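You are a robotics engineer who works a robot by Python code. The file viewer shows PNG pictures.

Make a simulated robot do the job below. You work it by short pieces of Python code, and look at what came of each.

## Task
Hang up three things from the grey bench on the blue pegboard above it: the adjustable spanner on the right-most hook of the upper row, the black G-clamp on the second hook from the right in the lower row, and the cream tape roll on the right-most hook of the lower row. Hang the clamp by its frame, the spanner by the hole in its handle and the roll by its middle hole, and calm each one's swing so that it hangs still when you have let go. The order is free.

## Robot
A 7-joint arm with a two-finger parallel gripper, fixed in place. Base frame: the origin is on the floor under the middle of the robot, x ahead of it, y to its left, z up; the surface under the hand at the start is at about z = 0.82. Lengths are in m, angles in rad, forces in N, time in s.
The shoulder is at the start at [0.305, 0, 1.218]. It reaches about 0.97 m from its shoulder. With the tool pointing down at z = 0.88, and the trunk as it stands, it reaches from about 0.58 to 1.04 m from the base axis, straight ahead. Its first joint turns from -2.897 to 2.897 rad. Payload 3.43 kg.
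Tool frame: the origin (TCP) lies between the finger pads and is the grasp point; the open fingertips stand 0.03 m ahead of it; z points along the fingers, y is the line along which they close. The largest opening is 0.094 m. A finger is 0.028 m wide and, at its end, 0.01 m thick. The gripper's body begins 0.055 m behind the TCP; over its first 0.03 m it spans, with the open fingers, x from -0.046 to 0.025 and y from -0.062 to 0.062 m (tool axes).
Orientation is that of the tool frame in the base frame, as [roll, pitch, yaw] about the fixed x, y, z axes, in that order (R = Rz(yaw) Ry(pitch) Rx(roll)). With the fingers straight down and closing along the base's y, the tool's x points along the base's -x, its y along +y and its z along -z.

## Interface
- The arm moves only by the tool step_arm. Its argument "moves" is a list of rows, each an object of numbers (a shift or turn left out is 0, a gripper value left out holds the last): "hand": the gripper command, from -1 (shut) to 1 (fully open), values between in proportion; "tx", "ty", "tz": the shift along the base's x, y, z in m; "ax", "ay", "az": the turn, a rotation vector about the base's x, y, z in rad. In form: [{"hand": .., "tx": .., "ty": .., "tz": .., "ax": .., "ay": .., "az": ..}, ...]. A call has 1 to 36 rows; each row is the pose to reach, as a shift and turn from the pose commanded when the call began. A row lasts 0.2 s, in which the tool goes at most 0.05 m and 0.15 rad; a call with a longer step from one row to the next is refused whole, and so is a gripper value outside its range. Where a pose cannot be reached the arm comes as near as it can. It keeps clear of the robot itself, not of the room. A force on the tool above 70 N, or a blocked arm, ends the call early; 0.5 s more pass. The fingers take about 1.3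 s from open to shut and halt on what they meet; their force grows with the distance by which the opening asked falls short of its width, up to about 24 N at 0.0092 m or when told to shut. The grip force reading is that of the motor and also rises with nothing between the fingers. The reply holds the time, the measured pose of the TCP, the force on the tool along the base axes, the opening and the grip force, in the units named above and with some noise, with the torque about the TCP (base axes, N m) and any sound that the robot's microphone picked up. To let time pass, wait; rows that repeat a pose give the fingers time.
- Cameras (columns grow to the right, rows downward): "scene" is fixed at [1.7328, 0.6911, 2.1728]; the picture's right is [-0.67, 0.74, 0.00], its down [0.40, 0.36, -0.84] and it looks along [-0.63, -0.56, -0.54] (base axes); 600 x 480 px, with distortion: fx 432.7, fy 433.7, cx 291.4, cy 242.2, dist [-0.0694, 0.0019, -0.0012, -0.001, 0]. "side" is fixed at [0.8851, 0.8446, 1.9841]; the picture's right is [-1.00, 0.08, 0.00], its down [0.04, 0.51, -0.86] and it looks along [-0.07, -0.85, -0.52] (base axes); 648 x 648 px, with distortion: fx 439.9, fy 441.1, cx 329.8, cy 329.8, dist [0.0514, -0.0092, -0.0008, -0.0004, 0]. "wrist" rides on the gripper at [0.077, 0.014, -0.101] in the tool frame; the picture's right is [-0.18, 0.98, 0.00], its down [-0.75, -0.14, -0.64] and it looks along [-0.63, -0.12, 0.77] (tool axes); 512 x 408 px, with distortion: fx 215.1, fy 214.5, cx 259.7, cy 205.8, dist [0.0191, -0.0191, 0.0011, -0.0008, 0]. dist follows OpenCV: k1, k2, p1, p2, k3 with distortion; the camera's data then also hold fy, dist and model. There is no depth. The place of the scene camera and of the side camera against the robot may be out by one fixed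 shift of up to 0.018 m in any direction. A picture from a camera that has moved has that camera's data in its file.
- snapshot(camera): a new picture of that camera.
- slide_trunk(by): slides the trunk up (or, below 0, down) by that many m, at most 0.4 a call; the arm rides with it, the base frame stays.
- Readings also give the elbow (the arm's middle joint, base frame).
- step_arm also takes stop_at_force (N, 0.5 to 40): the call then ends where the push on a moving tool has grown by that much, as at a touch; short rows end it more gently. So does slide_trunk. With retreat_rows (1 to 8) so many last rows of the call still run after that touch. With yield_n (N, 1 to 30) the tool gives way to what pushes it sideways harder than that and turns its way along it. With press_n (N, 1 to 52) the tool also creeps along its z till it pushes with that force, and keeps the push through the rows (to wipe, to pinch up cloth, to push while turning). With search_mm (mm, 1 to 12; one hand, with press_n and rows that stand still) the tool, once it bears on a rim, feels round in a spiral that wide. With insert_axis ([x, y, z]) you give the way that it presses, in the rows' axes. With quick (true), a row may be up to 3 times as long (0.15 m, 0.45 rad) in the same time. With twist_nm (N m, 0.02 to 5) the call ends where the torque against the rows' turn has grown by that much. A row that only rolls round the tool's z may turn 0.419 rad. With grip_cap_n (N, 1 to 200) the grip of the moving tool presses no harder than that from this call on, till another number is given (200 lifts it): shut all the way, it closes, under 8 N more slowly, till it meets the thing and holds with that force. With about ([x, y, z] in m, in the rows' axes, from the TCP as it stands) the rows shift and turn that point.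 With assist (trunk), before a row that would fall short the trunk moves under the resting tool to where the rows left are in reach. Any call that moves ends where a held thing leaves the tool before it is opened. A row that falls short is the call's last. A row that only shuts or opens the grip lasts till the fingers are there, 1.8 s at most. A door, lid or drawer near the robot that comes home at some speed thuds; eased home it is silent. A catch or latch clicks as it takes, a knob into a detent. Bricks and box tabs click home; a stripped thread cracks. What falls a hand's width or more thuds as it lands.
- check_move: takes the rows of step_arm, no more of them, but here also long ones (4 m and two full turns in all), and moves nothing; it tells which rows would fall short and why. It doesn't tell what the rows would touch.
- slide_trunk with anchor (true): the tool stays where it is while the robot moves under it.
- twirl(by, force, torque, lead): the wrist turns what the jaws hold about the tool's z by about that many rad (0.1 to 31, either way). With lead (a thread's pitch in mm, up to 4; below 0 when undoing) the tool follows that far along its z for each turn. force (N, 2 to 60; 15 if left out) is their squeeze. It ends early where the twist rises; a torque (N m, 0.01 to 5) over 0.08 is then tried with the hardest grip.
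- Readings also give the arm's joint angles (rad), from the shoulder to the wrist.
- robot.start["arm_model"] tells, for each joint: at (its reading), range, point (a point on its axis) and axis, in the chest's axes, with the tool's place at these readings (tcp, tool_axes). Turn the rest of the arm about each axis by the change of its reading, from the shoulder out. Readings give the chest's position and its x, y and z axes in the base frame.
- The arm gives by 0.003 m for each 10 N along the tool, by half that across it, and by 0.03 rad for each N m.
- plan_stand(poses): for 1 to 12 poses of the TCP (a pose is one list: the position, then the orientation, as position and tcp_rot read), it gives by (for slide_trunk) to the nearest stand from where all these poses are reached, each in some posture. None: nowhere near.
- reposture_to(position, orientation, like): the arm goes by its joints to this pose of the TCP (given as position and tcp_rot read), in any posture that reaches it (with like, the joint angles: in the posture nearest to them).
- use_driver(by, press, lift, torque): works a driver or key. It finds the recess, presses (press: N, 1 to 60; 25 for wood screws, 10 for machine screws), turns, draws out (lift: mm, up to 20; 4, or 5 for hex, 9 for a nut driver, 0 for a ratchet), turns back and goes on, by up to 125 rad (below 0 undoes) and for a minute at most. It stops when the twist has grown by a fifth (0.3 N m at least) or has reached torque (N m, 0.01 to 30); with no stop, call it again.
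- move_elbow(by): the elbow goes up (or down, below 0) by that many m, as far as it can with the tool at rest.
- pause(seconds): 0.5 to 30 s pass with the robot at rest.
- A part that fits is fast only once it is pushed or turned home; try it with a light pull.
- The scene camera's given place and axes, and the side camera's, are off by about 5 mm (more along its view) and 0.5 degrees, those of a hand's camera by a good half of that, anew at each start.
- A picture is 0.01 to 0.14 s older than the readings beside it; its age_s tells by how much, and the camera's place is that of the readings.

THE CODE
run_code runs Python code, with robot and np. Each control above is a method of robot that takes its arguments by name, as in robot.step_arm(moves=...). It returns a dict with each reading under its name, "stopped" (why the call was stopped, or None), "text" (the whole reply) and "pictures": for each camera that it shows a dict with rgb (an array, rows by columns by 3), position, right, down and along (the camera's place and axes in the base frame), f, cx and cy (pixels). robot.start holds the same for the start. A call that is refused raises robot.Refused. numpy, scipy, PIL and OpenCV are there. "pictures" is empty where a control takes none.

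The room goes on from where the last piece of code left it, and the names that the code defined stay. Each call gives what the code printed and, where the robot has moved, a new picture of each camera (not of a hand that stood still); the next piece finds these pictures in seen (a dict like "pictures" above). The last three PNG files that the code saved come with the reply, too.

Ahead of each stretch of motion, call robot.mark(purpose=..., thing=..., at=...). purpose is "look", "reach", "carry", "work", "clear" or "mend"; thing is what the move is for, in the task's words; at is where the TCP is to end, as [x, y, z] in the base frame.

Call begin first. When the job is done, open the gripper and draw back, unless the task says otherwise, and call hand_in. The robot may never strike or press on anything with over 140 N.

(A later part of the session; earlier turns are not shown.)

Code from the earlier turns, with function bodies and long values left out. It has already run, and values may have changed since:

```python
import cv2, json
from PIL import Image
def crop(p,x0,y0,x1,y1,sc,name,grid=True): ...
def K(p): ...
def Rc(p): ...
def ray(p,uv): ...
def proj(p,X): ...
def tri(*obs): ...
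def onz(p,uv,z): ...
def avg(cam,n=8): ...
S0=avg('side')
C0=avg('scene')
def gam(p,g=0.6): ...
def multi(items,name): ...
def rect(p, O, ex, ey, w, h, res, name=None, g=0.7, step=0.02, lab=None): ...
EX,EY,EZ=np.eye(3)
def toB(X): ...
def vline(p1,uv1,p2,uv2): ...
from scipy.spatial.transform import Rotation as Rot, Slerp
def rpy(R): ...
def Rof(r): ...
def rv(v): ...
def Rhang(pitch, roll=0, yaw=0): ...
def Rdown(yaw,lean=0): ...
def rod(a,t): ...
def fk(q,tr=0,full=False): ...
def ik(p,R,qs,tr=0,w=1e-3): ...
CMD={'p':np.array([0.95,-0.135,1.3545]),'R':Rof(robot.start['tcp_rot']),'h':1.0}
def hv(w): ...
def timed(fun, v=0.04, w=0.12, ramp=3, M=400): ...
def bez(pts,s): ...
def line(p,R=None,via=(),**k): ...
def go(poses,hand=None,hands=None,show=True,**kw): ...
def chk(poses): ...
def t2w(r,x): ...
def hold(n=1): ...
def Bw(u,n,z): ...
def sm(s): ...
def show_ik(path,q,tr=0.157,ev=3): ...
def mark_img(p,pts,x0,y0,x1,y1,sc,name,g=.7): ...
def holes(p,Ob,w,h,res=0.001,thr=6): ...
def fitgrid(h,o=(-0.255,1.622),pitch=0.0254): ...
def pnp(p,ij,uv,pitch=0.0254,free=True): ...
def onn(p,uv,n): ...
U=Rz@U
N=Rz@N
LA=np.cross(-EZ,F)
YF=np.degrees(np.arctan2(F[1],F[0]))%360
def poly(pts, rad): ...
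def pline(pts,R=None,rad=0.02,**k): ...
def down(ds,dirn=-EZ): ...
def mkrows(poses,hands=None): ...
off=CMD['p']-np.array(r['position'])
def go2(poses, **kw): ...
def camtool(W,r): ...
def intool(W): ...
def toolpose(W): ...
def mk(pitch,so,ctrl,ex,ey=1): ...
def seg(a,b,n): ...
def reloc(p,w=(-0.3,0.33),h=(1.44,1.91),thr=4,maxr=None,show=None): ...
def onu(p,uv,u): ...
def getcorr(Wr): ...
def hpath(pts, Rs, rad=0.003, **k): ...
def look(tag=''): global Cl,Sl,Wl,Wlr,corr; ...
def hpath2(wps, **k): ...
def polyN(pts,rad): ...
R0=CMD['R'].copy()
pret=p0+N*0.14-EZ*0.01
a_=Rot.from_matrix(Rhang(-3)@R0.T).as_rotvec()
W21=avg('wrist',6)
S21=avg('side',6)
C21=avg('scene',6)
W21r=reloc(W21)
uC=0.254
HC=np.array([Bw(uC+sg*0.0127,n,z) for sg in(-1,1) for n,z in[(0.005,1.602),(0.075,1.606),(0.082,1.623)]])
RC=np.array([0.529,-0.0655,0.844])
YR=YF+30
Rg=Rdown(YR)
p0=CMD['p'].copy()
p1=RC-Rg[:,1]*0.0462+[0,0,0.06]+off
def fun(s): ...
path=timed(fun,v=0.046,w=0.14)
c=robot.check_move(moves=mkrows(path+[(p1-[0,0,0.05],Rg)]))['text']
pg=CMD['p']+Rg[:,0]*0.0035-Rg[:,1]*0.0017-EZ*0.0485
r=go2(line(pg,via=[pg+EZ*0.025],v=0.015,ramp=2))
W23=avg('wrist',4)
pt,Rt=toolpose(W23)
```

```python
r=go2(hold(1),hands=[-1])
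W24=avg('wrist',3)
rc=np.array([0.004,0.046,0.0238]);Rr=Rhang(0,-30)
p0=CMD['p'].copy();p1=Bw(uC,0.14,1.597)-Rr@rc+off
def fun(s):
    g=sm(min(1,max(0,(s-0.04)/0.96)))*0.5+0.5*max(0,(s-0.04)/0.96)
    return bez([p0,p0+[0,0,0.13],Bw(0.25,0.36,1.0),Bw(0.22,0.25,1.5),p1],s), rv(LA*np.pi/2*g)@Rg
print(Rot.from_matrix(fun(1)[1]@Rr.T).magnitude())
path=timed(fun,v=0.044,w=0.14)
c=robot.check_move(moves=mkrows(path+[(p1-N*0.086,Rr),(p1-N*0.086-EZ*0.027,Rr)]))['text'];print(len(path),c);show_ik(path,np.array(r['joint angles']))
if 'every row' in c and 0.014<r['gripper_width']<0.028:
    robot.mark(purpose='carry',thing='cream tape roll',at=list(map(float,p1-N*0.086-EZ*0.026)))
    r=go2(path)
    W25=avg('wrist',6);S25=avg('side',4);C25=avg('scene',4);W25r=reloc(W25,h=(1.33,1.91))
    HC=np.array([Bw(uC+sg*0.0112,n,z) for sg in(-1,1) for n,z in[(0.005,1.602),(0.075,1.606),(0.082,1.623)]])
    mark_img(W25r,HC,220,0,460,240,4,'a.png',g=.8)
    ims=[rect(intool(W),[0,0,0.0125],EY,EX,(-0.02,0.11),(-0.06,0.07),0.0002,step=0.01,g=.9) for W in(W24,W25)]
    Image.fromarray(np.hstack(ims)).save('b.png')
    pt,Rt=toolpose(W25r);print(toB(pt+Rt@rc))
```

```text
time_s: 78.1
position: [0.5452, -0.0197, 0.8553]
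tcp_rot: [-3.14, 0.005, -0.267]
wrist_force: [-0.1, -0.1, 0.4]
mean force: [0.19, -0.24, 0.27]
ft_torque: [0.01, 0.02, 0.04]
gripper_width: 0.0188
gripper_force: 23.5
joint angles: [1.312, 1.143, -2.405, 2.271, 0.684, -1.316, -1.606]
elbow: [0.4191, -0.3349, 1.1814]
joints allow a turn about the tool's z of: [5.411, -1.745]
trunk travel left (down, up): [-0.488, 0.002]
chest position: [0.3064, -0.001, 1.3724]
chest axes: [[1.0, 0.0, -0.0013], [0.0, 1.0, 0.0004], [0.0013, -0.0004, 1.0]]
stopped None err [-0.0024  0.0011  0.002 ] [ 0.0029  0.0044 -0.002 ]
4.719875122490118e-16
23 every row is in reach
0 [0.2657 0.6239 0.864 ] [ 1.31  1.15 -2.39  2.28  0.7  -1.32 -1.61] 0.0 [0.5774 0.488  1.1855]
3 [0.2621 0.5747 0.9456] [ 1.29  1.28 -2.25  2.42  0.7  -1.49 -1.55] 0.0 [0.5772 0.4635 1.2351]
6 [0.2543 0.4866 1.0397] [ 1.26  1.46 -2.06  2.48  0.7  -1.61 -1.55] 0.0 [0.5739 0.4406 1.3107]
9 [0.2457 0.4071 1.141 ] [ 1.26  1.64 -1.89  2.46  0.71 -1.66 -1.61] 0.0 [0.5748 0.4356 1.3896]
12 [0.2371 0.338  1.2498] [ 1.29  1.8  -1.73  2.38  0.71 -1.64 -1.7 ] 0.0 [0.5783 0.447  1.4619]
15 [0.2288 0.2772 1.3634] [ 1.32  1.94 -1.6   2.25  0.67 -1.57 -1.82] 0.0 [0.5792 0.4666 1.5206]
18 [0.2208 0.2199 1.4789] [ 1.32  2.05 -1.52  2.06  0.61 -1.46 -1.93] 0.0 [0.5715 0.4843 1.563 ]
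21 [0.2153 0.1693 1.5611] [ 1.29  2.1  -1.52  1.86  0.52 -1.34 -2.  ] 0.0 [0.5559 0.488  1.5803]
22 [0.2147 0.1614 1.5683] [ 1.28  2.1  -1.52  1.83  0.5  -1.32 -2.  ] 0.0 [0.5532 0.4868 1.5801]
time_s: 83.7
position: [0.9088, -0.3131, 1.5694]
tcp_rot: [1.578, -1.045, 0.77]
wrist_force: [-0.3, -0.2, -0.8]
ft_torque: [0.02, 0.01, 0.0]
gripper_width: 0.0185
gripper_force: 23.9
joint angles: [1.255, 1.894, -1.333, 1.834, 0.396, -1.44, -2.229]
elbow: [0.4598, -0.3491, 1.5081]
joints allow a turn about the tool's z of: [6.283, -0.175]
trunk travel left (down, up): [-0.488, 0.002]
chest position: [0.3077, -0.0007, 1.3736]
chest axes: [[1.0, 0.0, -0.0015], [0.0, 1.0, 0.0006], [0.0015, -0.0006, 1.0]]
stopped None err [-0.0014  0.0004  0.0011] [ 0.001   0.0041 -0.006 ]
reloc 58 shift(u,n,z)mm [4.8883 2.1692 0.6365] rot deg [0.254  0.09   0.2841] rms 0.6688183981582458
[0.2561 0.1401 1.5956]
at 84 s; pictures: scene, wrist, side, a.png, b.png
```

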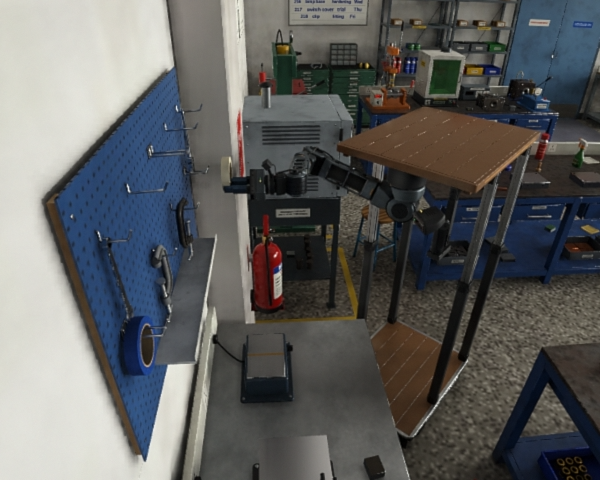

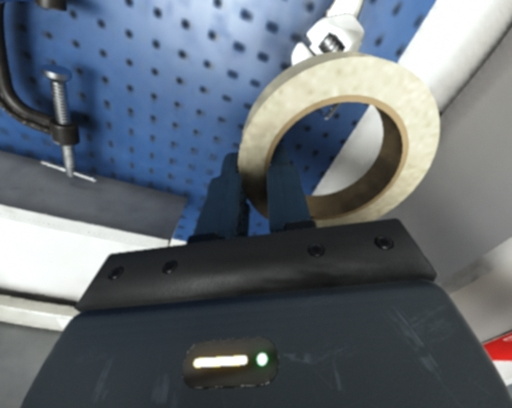

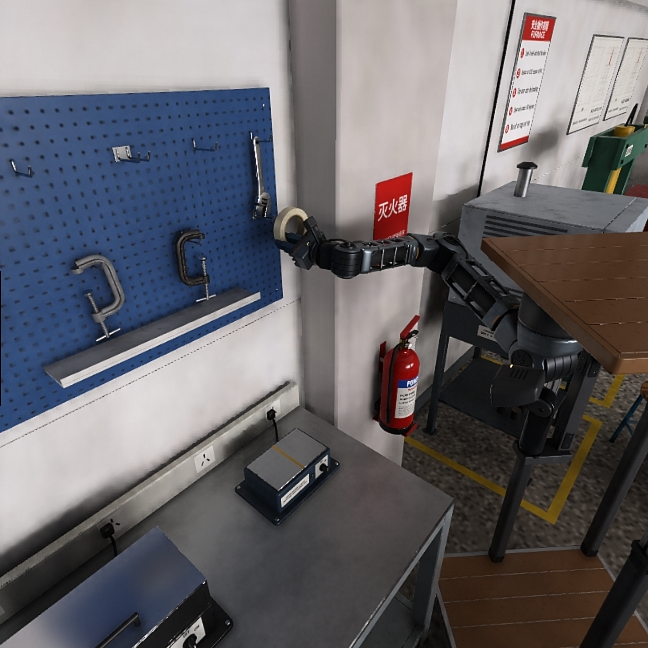

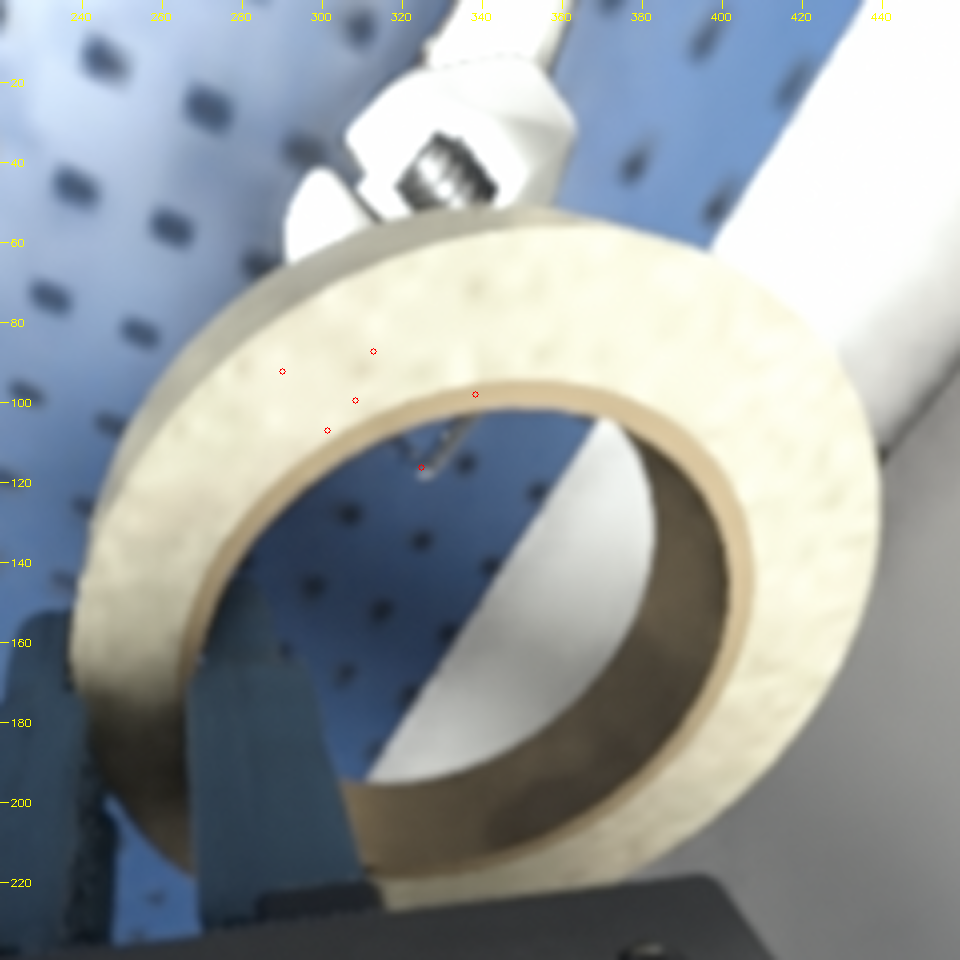

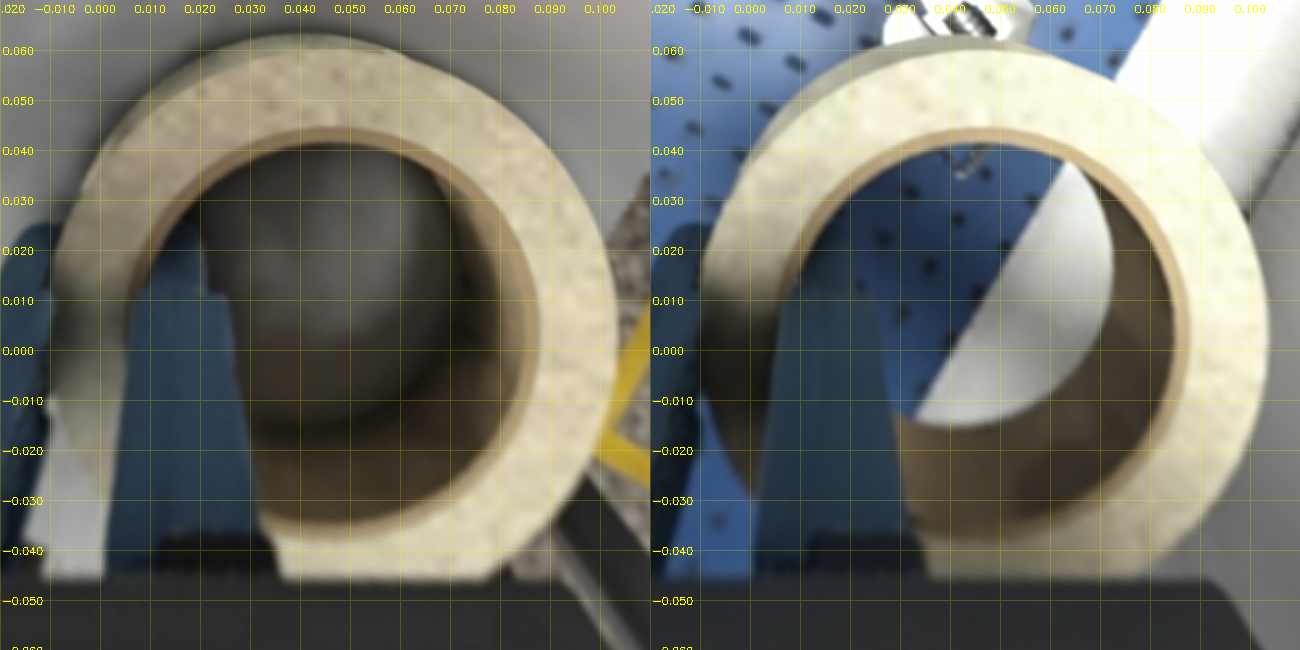

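```python
rc=np.array([0.0035,0.0467,0.0245])
def rcorr(Wr):
    pt,Rt=toolpose(Wr);h=pt+Rt@rc;print('roll now',toB(h),'axis',np.array([U,N,EZ])@Rt[:,2]);return CMD['p']+CMD['R']@rc-h
corr=rcorr(W25r)
tg=lambda u,n,z:Bw(u,n,z)+corr-Rr@rc
path=pline([tg(0.2545,0.055,1.598),tg(0.2545,0.055,1.577)],rad=0.009,v=0.013,ramp=2)
c=robot.check_move(moves=mkrows(path))['text'];print(len(path),c)
for p,R in path: print(toB(p+R@rc-corr))
def look2():
    global Wl,Wlr,Sl,Cl,corr
    Wl=avg('wrist',6);Sl=avg('side',4);Cl=avg('scene',4);Wlr=reloc(Wl,h=(1.33,1.91));corr=rcorr(Wlr)
    mark_img(Wlr,HC,220,0,460,240,4,'a.png',g=.9)
    multi([(gam(Sl,.7),235,170,315,270,7),(gam(Cl,.7),165,125,245,225,7)],'b.png')
if 'every row' in c:
    r=go2(path);look2()
```

```text
roll now [0.257  0.1394 1.5955] axis [ 0.0017 -1.      0.0002]
10 every row is in reach
[0.2568 0.1352 1.5957]
[0.2566 0.1267 1.5959]
[0.2562 0.1139 1.5963]
[0.2558 0.1012 1.5966]
[0.2555 0.0885 1.597 ]
[0.2551 0.0757 1.5974]
[0.2547 0.063  1.5977]
[0.2545 0.055  1.5897]
[0.2545 0.055  1.5812]
[0.2545 0.055  1.577 ]
time_s: 86.3
position: [0.9706, -0.3719, 1.5505]
tcp_rot: [1.569, -1.046, 0.785]
wrist_force: [0.5, -0.3, -0.9]
ft_torque: [0.02, 0.01, -0.03]
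gripper_width: 0.0185
gripper_force: 24.0
joint angles: [1.175, 1.834, -1.401, 1.578, 0.323, -1.237, -2.265]
elbow: [0.4911, -0.3407, 1.4856]
joints allow a turn about the tool's z of: [6.283, -0.698]
trunk travel left (down, up): [-0.488, 0.002]
chest position: [0.3079, -0.0008, 1.3736]
chest axes: [[1.0, 0.0, -0.0016], [0.0, 1.0, 0.0006], [0.0016, -0.0006, 1.0]]
stopped None err [-0.0009 -0.0003  0.0007] [-0.0015  0.0002  0.0012]
reloc 41 shift(u,n,z)mm [4.6567 1.1586 0.5544] rot deg [ 0.3302 -0.2188  0.3602] rms 0.8448767692483572
roll now [0.2546 0.0543 1.5774] axis [-0.0076 -0.9999  0.0068]
at 86 s; pictures: scene, wrist, side, a.png, b.png
```

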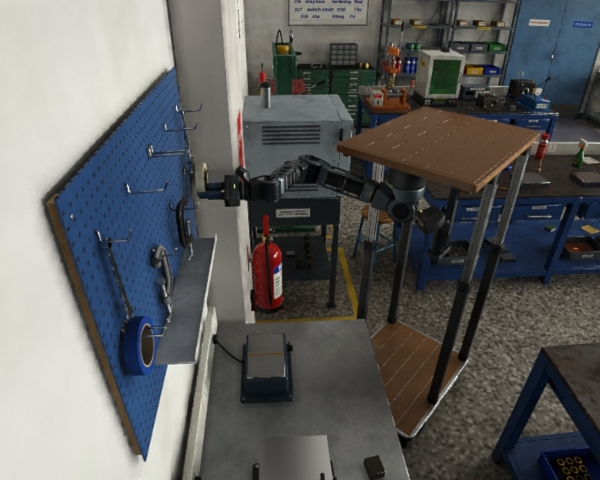

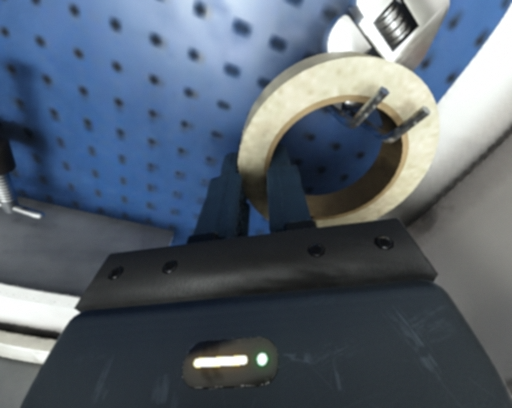

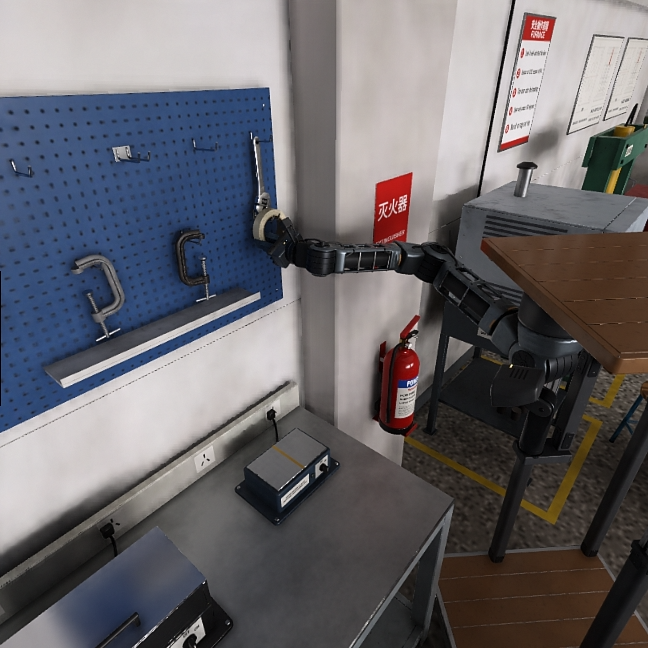

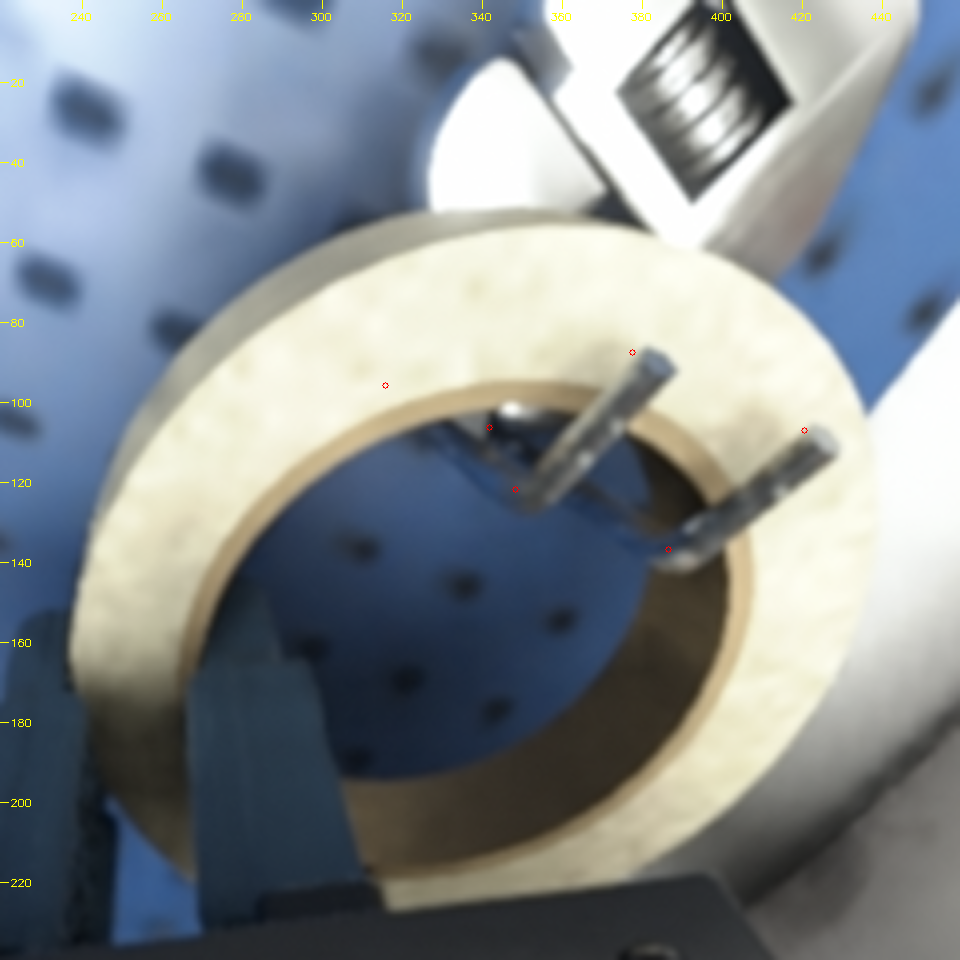

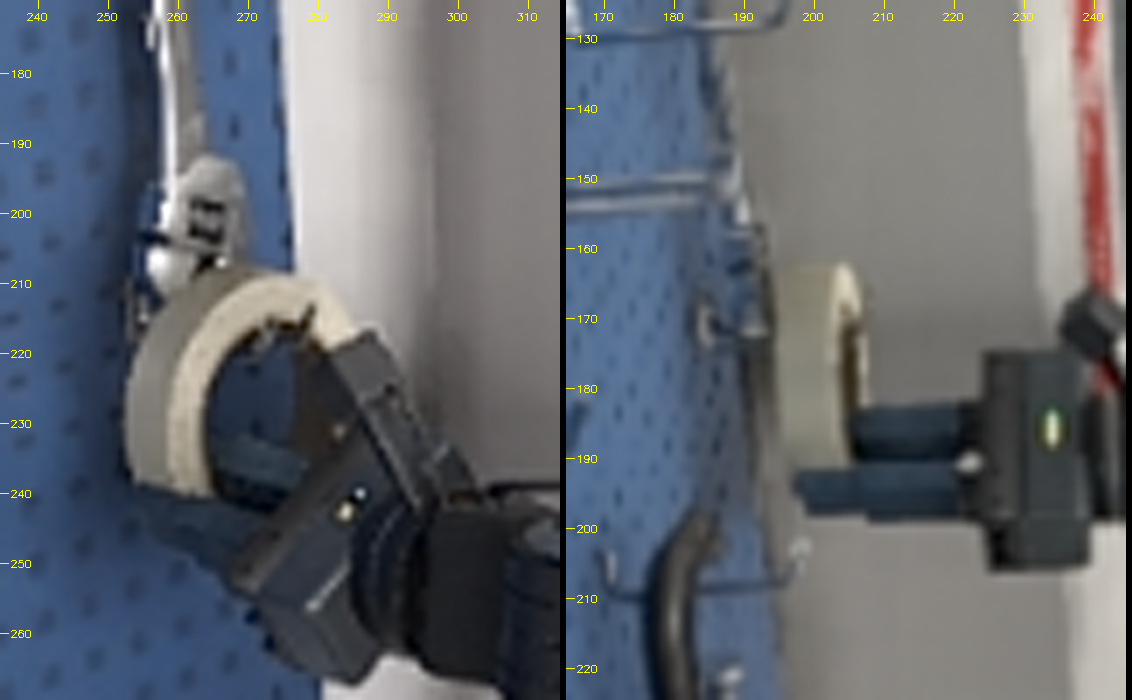

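```python
b=np.array([onn(Wlr,uv,0.0765) for uv in[(352,123.5),(388.5,138)]]);print(b)
half=(b[1,0]-b[0,0])/2;zc=b[:,2].mean()-0.0006-np.sqrt((0.038-0.002)**2-half**2);print(half,zc)
d=U*(b[:,0].mean()-0.2546)+EZ*(zc+0.0003-1.5774);print(d)
path=[(CMD['p']+d*t,CMD['R'].copy()) for t in(0.3,0.6,0.85,1,1,1,1)]
r=go2(path);look2()
```

```text
[[0.2442 0.0765 1.6061]
 [0.2655 0.0765 1.6061]]
0.010624611732236763 1.5711014977510616
[-0.0002 -0.0002 -0.006 ]
time_s: 87.8
position: [0.9694, -0.3706, 1.5461]
tcp_rot: [1.567, -1.043, 0.788]
wrist_force: [-0.1, -0.1, 0.6]
mean force: [-0.49, 0.0, 0.51]
ft_torque: [-0.02, 0.06, -0.02]
gripper_width: 0.0185
gripper_force: 24.0
joint angles: [1.178, 1.827, -1.408, 1.583, 0.311, -1.239, -2.258]
elbow: [0.4893, -0.3433, 1.4826]
joints allow a turn about the tool's z of: [6.283, -0.698]
trunk travel left (down, up): [-0.488, 0.002]
chest position: [0.3077, -0.0008, 1.3736]
chest axes: [[1.0, 0.0, -0.0015], [0.0, 1.0, 0.0006], [0.0015, -0.0006, 1.0]]
stopped None err [-0.0019  0.0012  0.0023] [-0.0043  0.0016  0.0025]
reloc 41 shift(u,n,z)mm [ 6.1362 -0.0697 -0.295 ] rot deg [ 0.4331 -0.3059  0.7791] rms 0.5848930719792231
roll now [0.2553 0.0529 1.5718] axis [-0.0136 -0.9999  0.0087]
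at 88 s; pictures: scene, wrist, side, a.png, b.png
```

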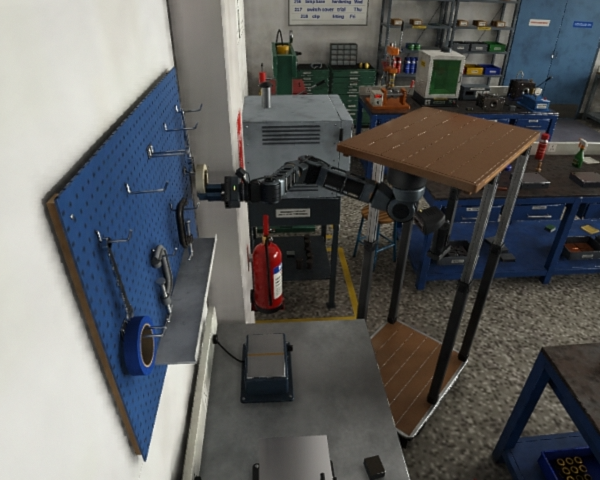

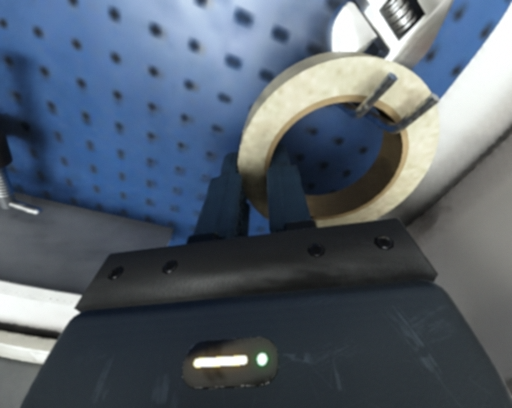

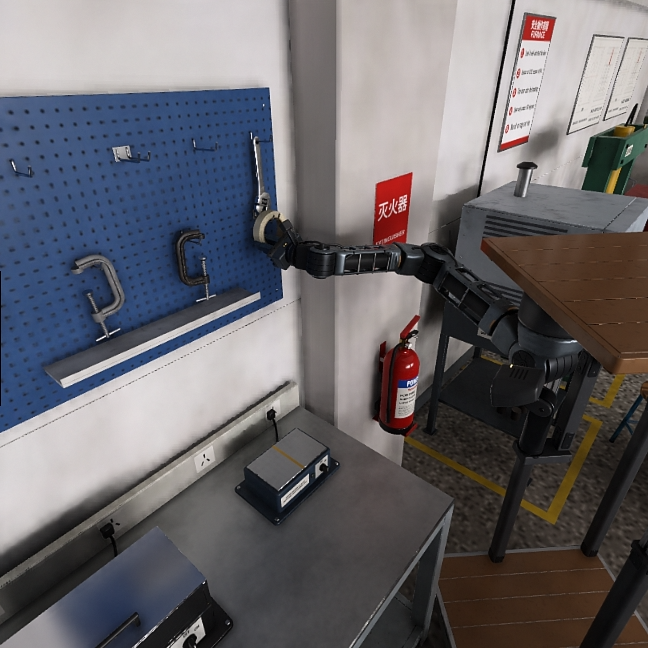

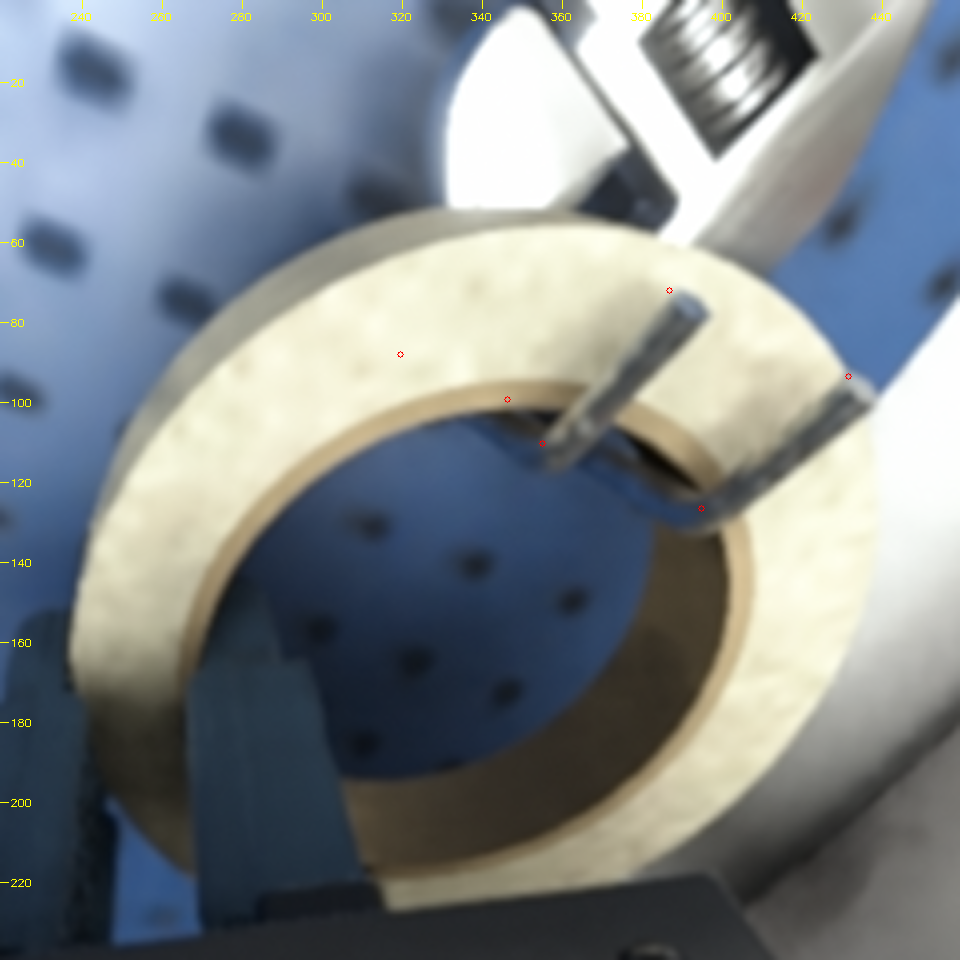

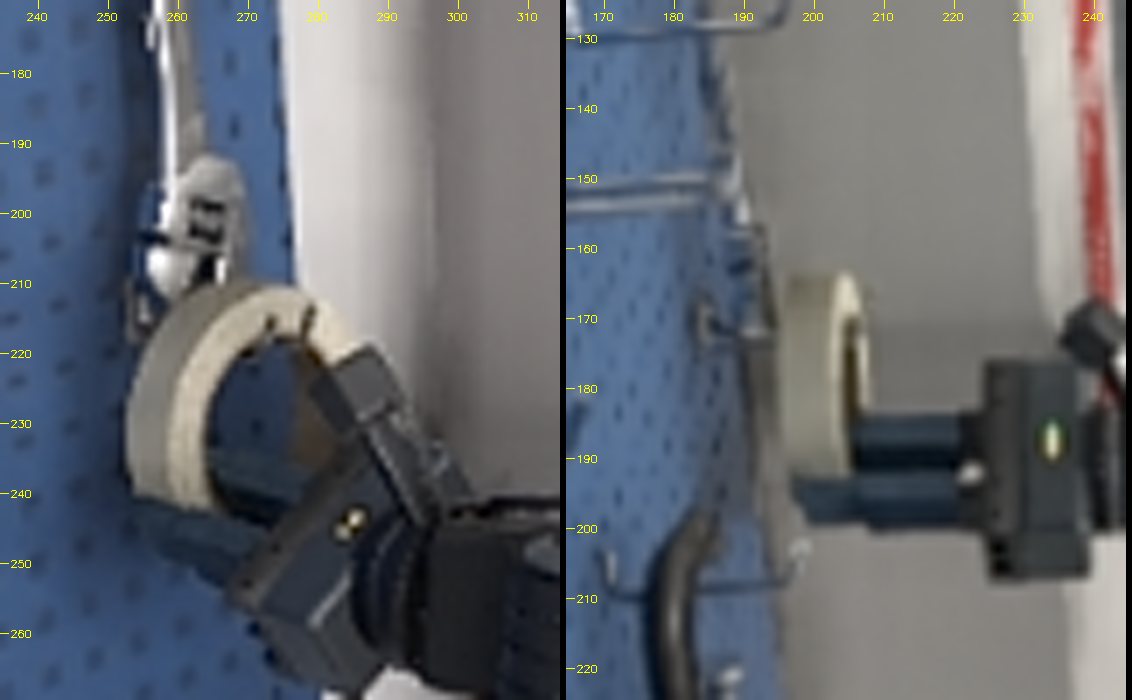

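```python
pret=CMD['p']+N*0.16
robot.mark(purpose='clear',thing='cream tape roll',at=list(map(float,pret)))
r=go(hold(6),hands=[hv(w) for w in(0.016,0.0195,0.023,0.023,0.023,0.034)])
look2()
path=line(pret,v=0.028,ramp=3);chk(path)
```

```text
time_s: 90.0
position: [0.9699, -0.3706, 1.5456]
tcp_rot: [1.576, -1.05, 0.78]
wrist_force: [0.3, 0.4, -0.4]
mean force: [-0.13, -0.19, 0.35]
ft_torque: [-0.04, 0.01, 0.02]
gripper_width: 0.0342
gripper_force: 0.1
joint angles: [1.176, 1.826, -1.405, 1.581, 0.316, -1.239, -2.257]
elbow: [0.4885, -0.3399, 1.4804]
joints allow a turn about the tool's z of: [6.283, -0.698]
trunk travel left (down, up): [-0.488, 0.002]
chest position: [0.3078, -0.0008, 1.3736]
chest axes: [[1.0, 0.0, -0.0015], [0.0, 1.0, 0.0006], [0.0015, -0.0006, 1.0]]
stopped None err [-0.0014  0.0012  0.0018] [ 0.0038 -0.0002  0.0023]
reloc 41 shift(u,n,z)mm [ 4.0915  1.0493 -0.7546] rot deg [ 0.1972 -0.2447  0.641 ] rms 0.6786786140661778
roll now [0.2549 0.0533 1.5713] axis [-0.0098 -0.9999  0.0034]
9 every row is in reach
at 90 s; pictures: scene, wrist, side, a.png, b.png
```

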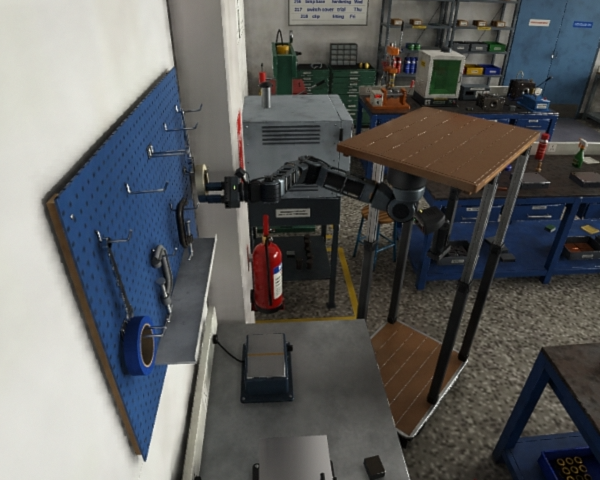

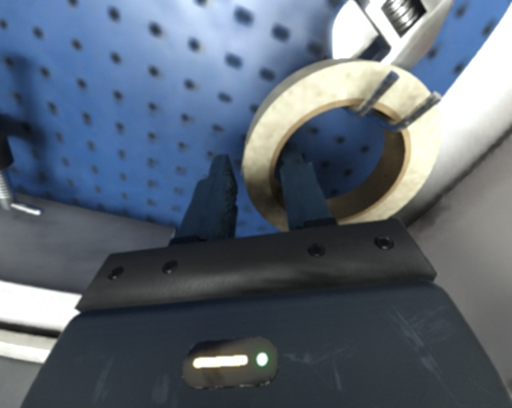

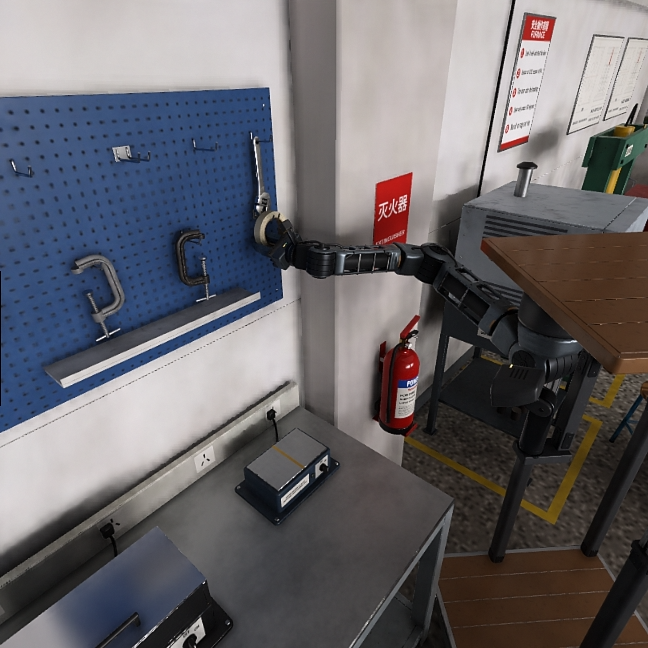

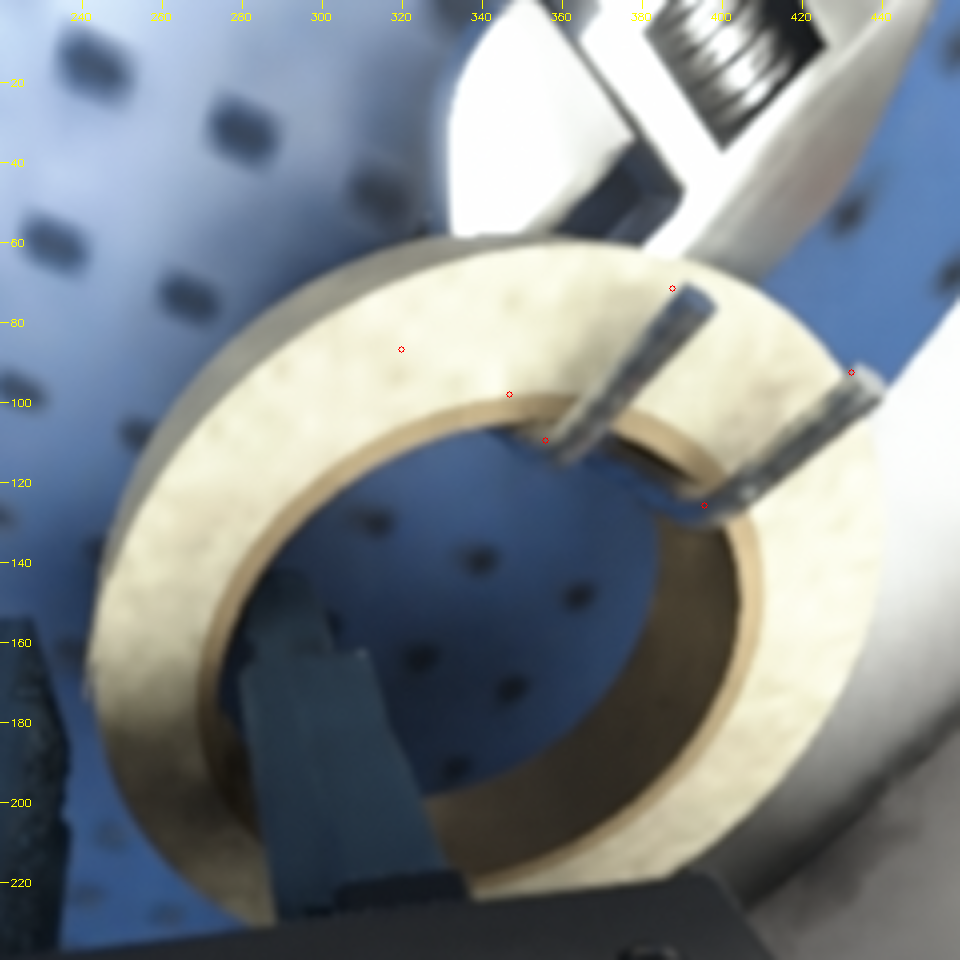

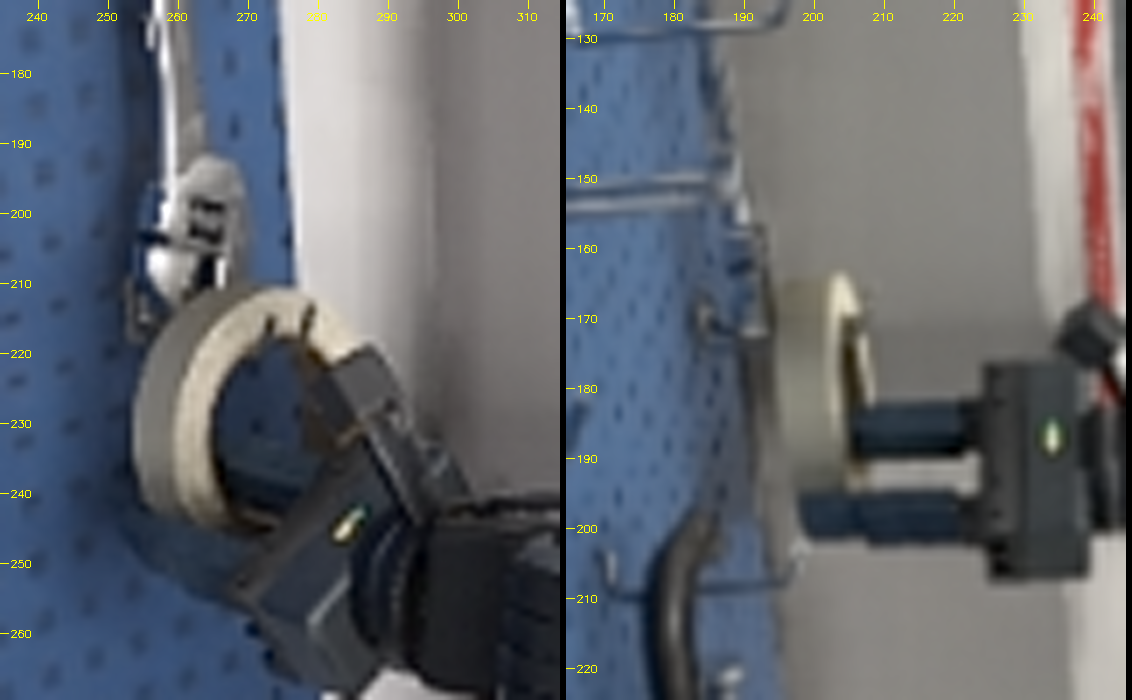

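```python
hs=[hv(w) for w in(0.038,0.042,0.042,0.042,0.055,0.07,0.085,0.094,0.094)]
r=go2(path,hands=hs)
fr=[]
for dt in(0.5,0.65,0.8):
    r=robot.pause(seconds=dt)
    fr.append((avg('wrist',3),avg('side',3),avg('scene',3)))
print(r['text'])
def dif(a,b): return np.clip(np.abs(a['rgb']-b['rgb'])*6,0,255)
multi([(gam(fr[-1][1],.75),150,110,330,320,4),(gam(fr[-1][2],.75),140,85,260,295,4)],'a.png')
multi([(dif(fr[0][0],fr[1][0]),0,0,512,260,1.4),(dif(fr[1][0],fr[2][0]),0,0,512,260,1.4)],'b.png')
multi([(dif(fr[2][1],S0),0,0,648,648,1.1),(dif(fr[2][2],C0),0,0,600,480,1.1)],'c.png')
def shift(a,b,box):
    x0,y0,x1,y1=box;f=lambda p:np.ascontiguousarray(p['rgb'][y0:y1,x0:x1].mean(2).astype(np.float32))
    return cv2.findTransformECC(f(a),f(b),np.eye(2,3,dtype=np.float32),cv2.MOTION_TRANSLATION)[1][:,2]
for nm,box in[('clamp',(172,250,220,305)),('spanner',(252,170,274,208)),('roll',(250,215,292,250))]:
    print(nm,[shift(fr[0][1],f[1],box) for f in fr[1:]])
```

```text
time_s: 92.3
position: [0.8555, -0.2577, 1.5439]
tcp_rot: [1.576, -1.05, 0.778]
wrist_force: [0.0, -0.8, 0.0]
ft_torque: [-0.05, 0.02, 0.03]
gripper_width: 0.094
gripper_force: 0.0
joint angles: [1.286, 1.88, -1.302, 2.079, 0.398, -1.637, -2.164]
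elbow: [0.4471, -0.3549, 1.5102]
joints allow a turn about the tool's z of: [6.283, -0.175]
trunk travel left (down, up): [-0.488, 0.002]
chest position: [0.3077, -0.0006, 1.3736]
chest axes: [[1.0, 0.0, -0.0014], [0.0, 1.0, 0.0005], [0.0014, -0.0005, 1.0]]
stopped None err [-0.003   0.0006  0.0001] [ 0.0038 -0.0002  0.0003]
time_s: 94.3
position: [0.8557, -0.2578, 1.5438]
tcp_rot: [1.576, -1.05, 0.778]
wrist_force: [0.0, 0.3, -0.3]
mean force: [0.14, -0.06, -0.23]
ft_torque: [0.05, -0.01, -0.01]
gripper_width: 0.094
gripper_force: 0.1
joint angles: [1.286, 1.88, -1.302, 2.079, 0.398, -1.637, -2.164]
elbow: [0.4471, -0.3549, 1.5102]
trunk travel left (down, up): [-0.488, 0.002]
chest position: [0.3077, -0.0006, 1.3736]
chest axes: [[1.0, 0.0, -0.0014], [0.0, 1.0, 0.0005], [0.0014, -0.0005, 1.0]]
clamp [array([ 0.0014, -0.0025], dtype=float32), array([-0.0001, -0.0001], dtype=float32)]
spanner [array([0.0001, 0.0054], dtype=float32), array([-0.0054, -0.0051], dtype=float32)]
roll [array([0.0021, 0.0058], dtype=float32), array([0.0049, 0.0048], dtype=float32)]
at 94 s; pictures: scene, wrist, side, a.png, b.png, c.png
```

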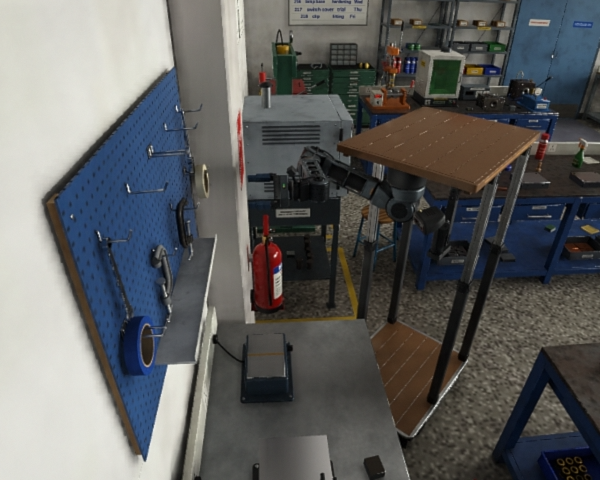

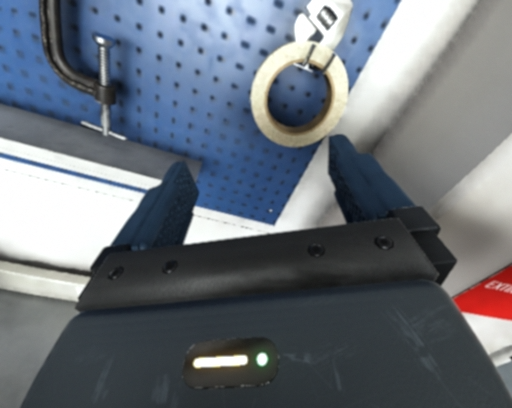

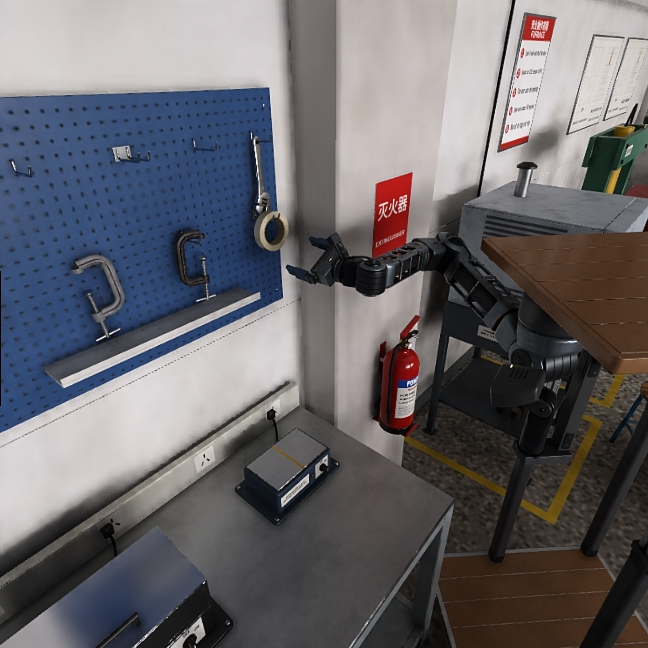

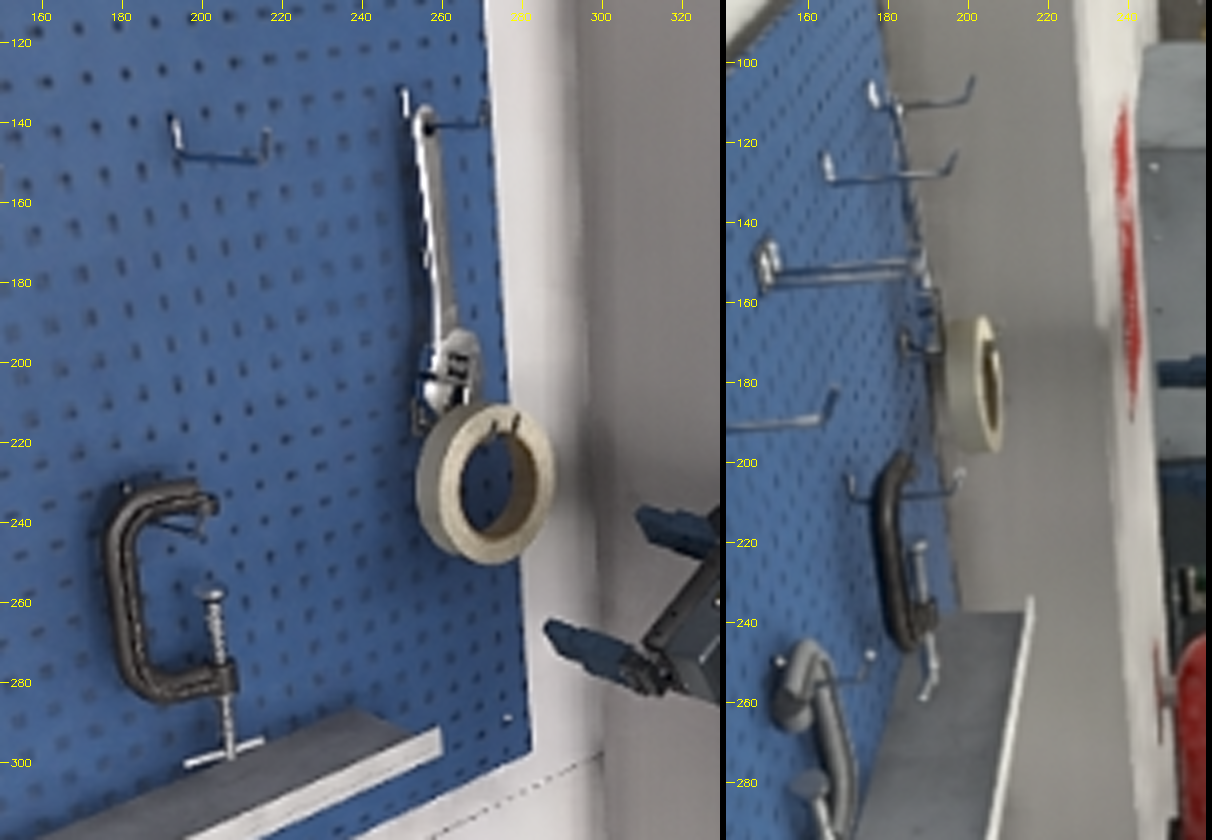

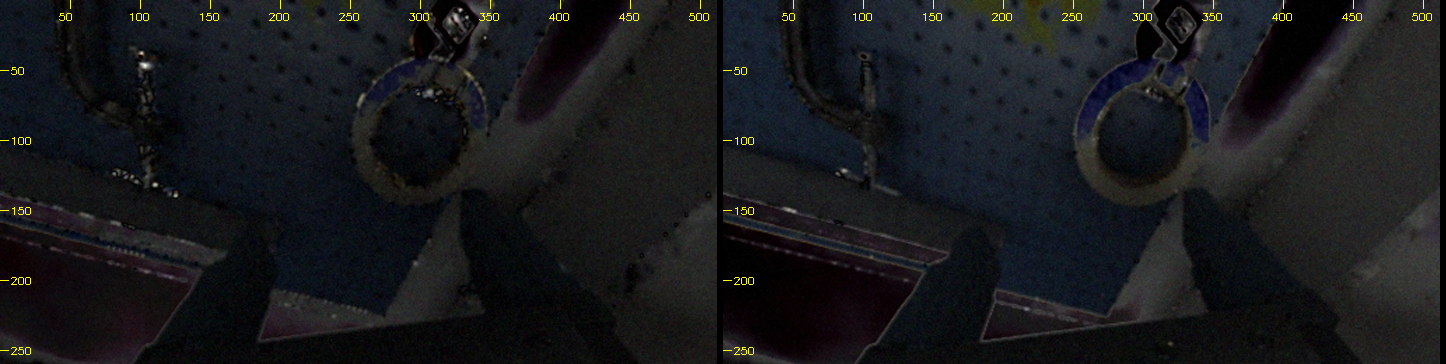

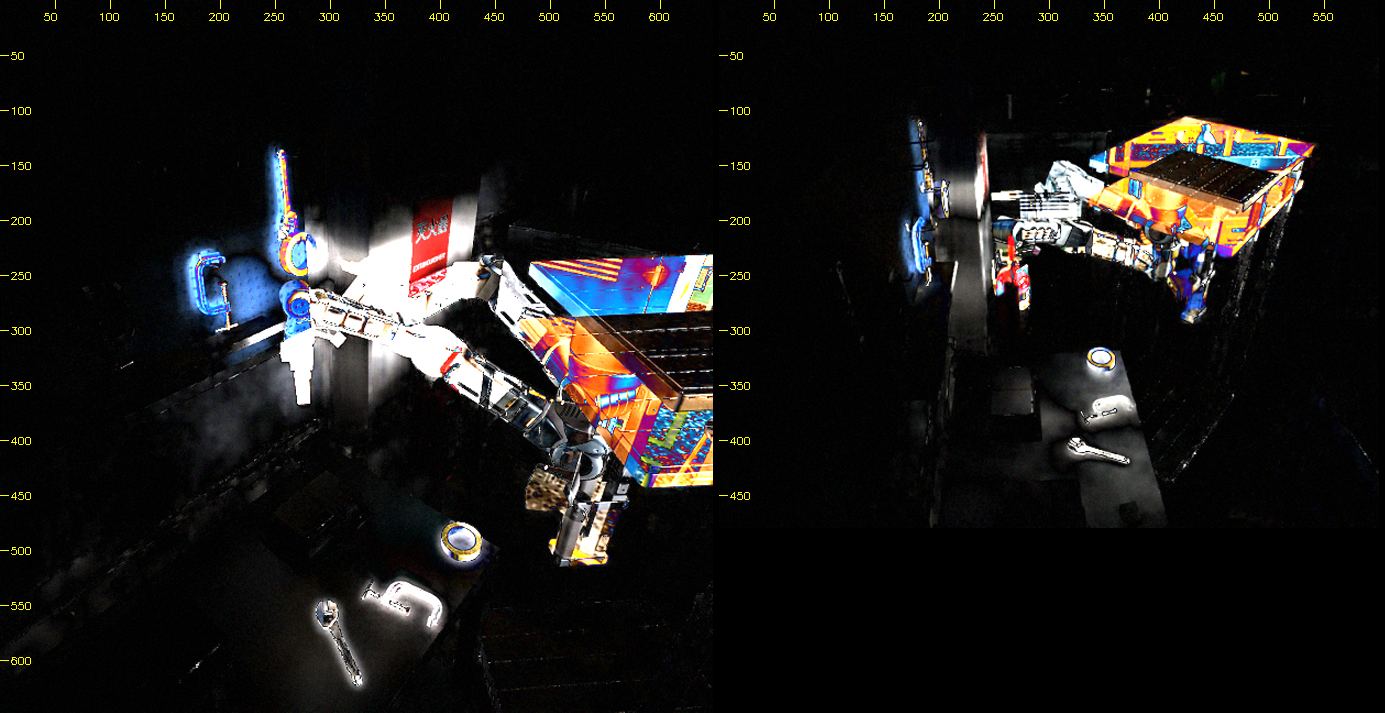

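Request:
hand_in()

```text
Handed in.
```

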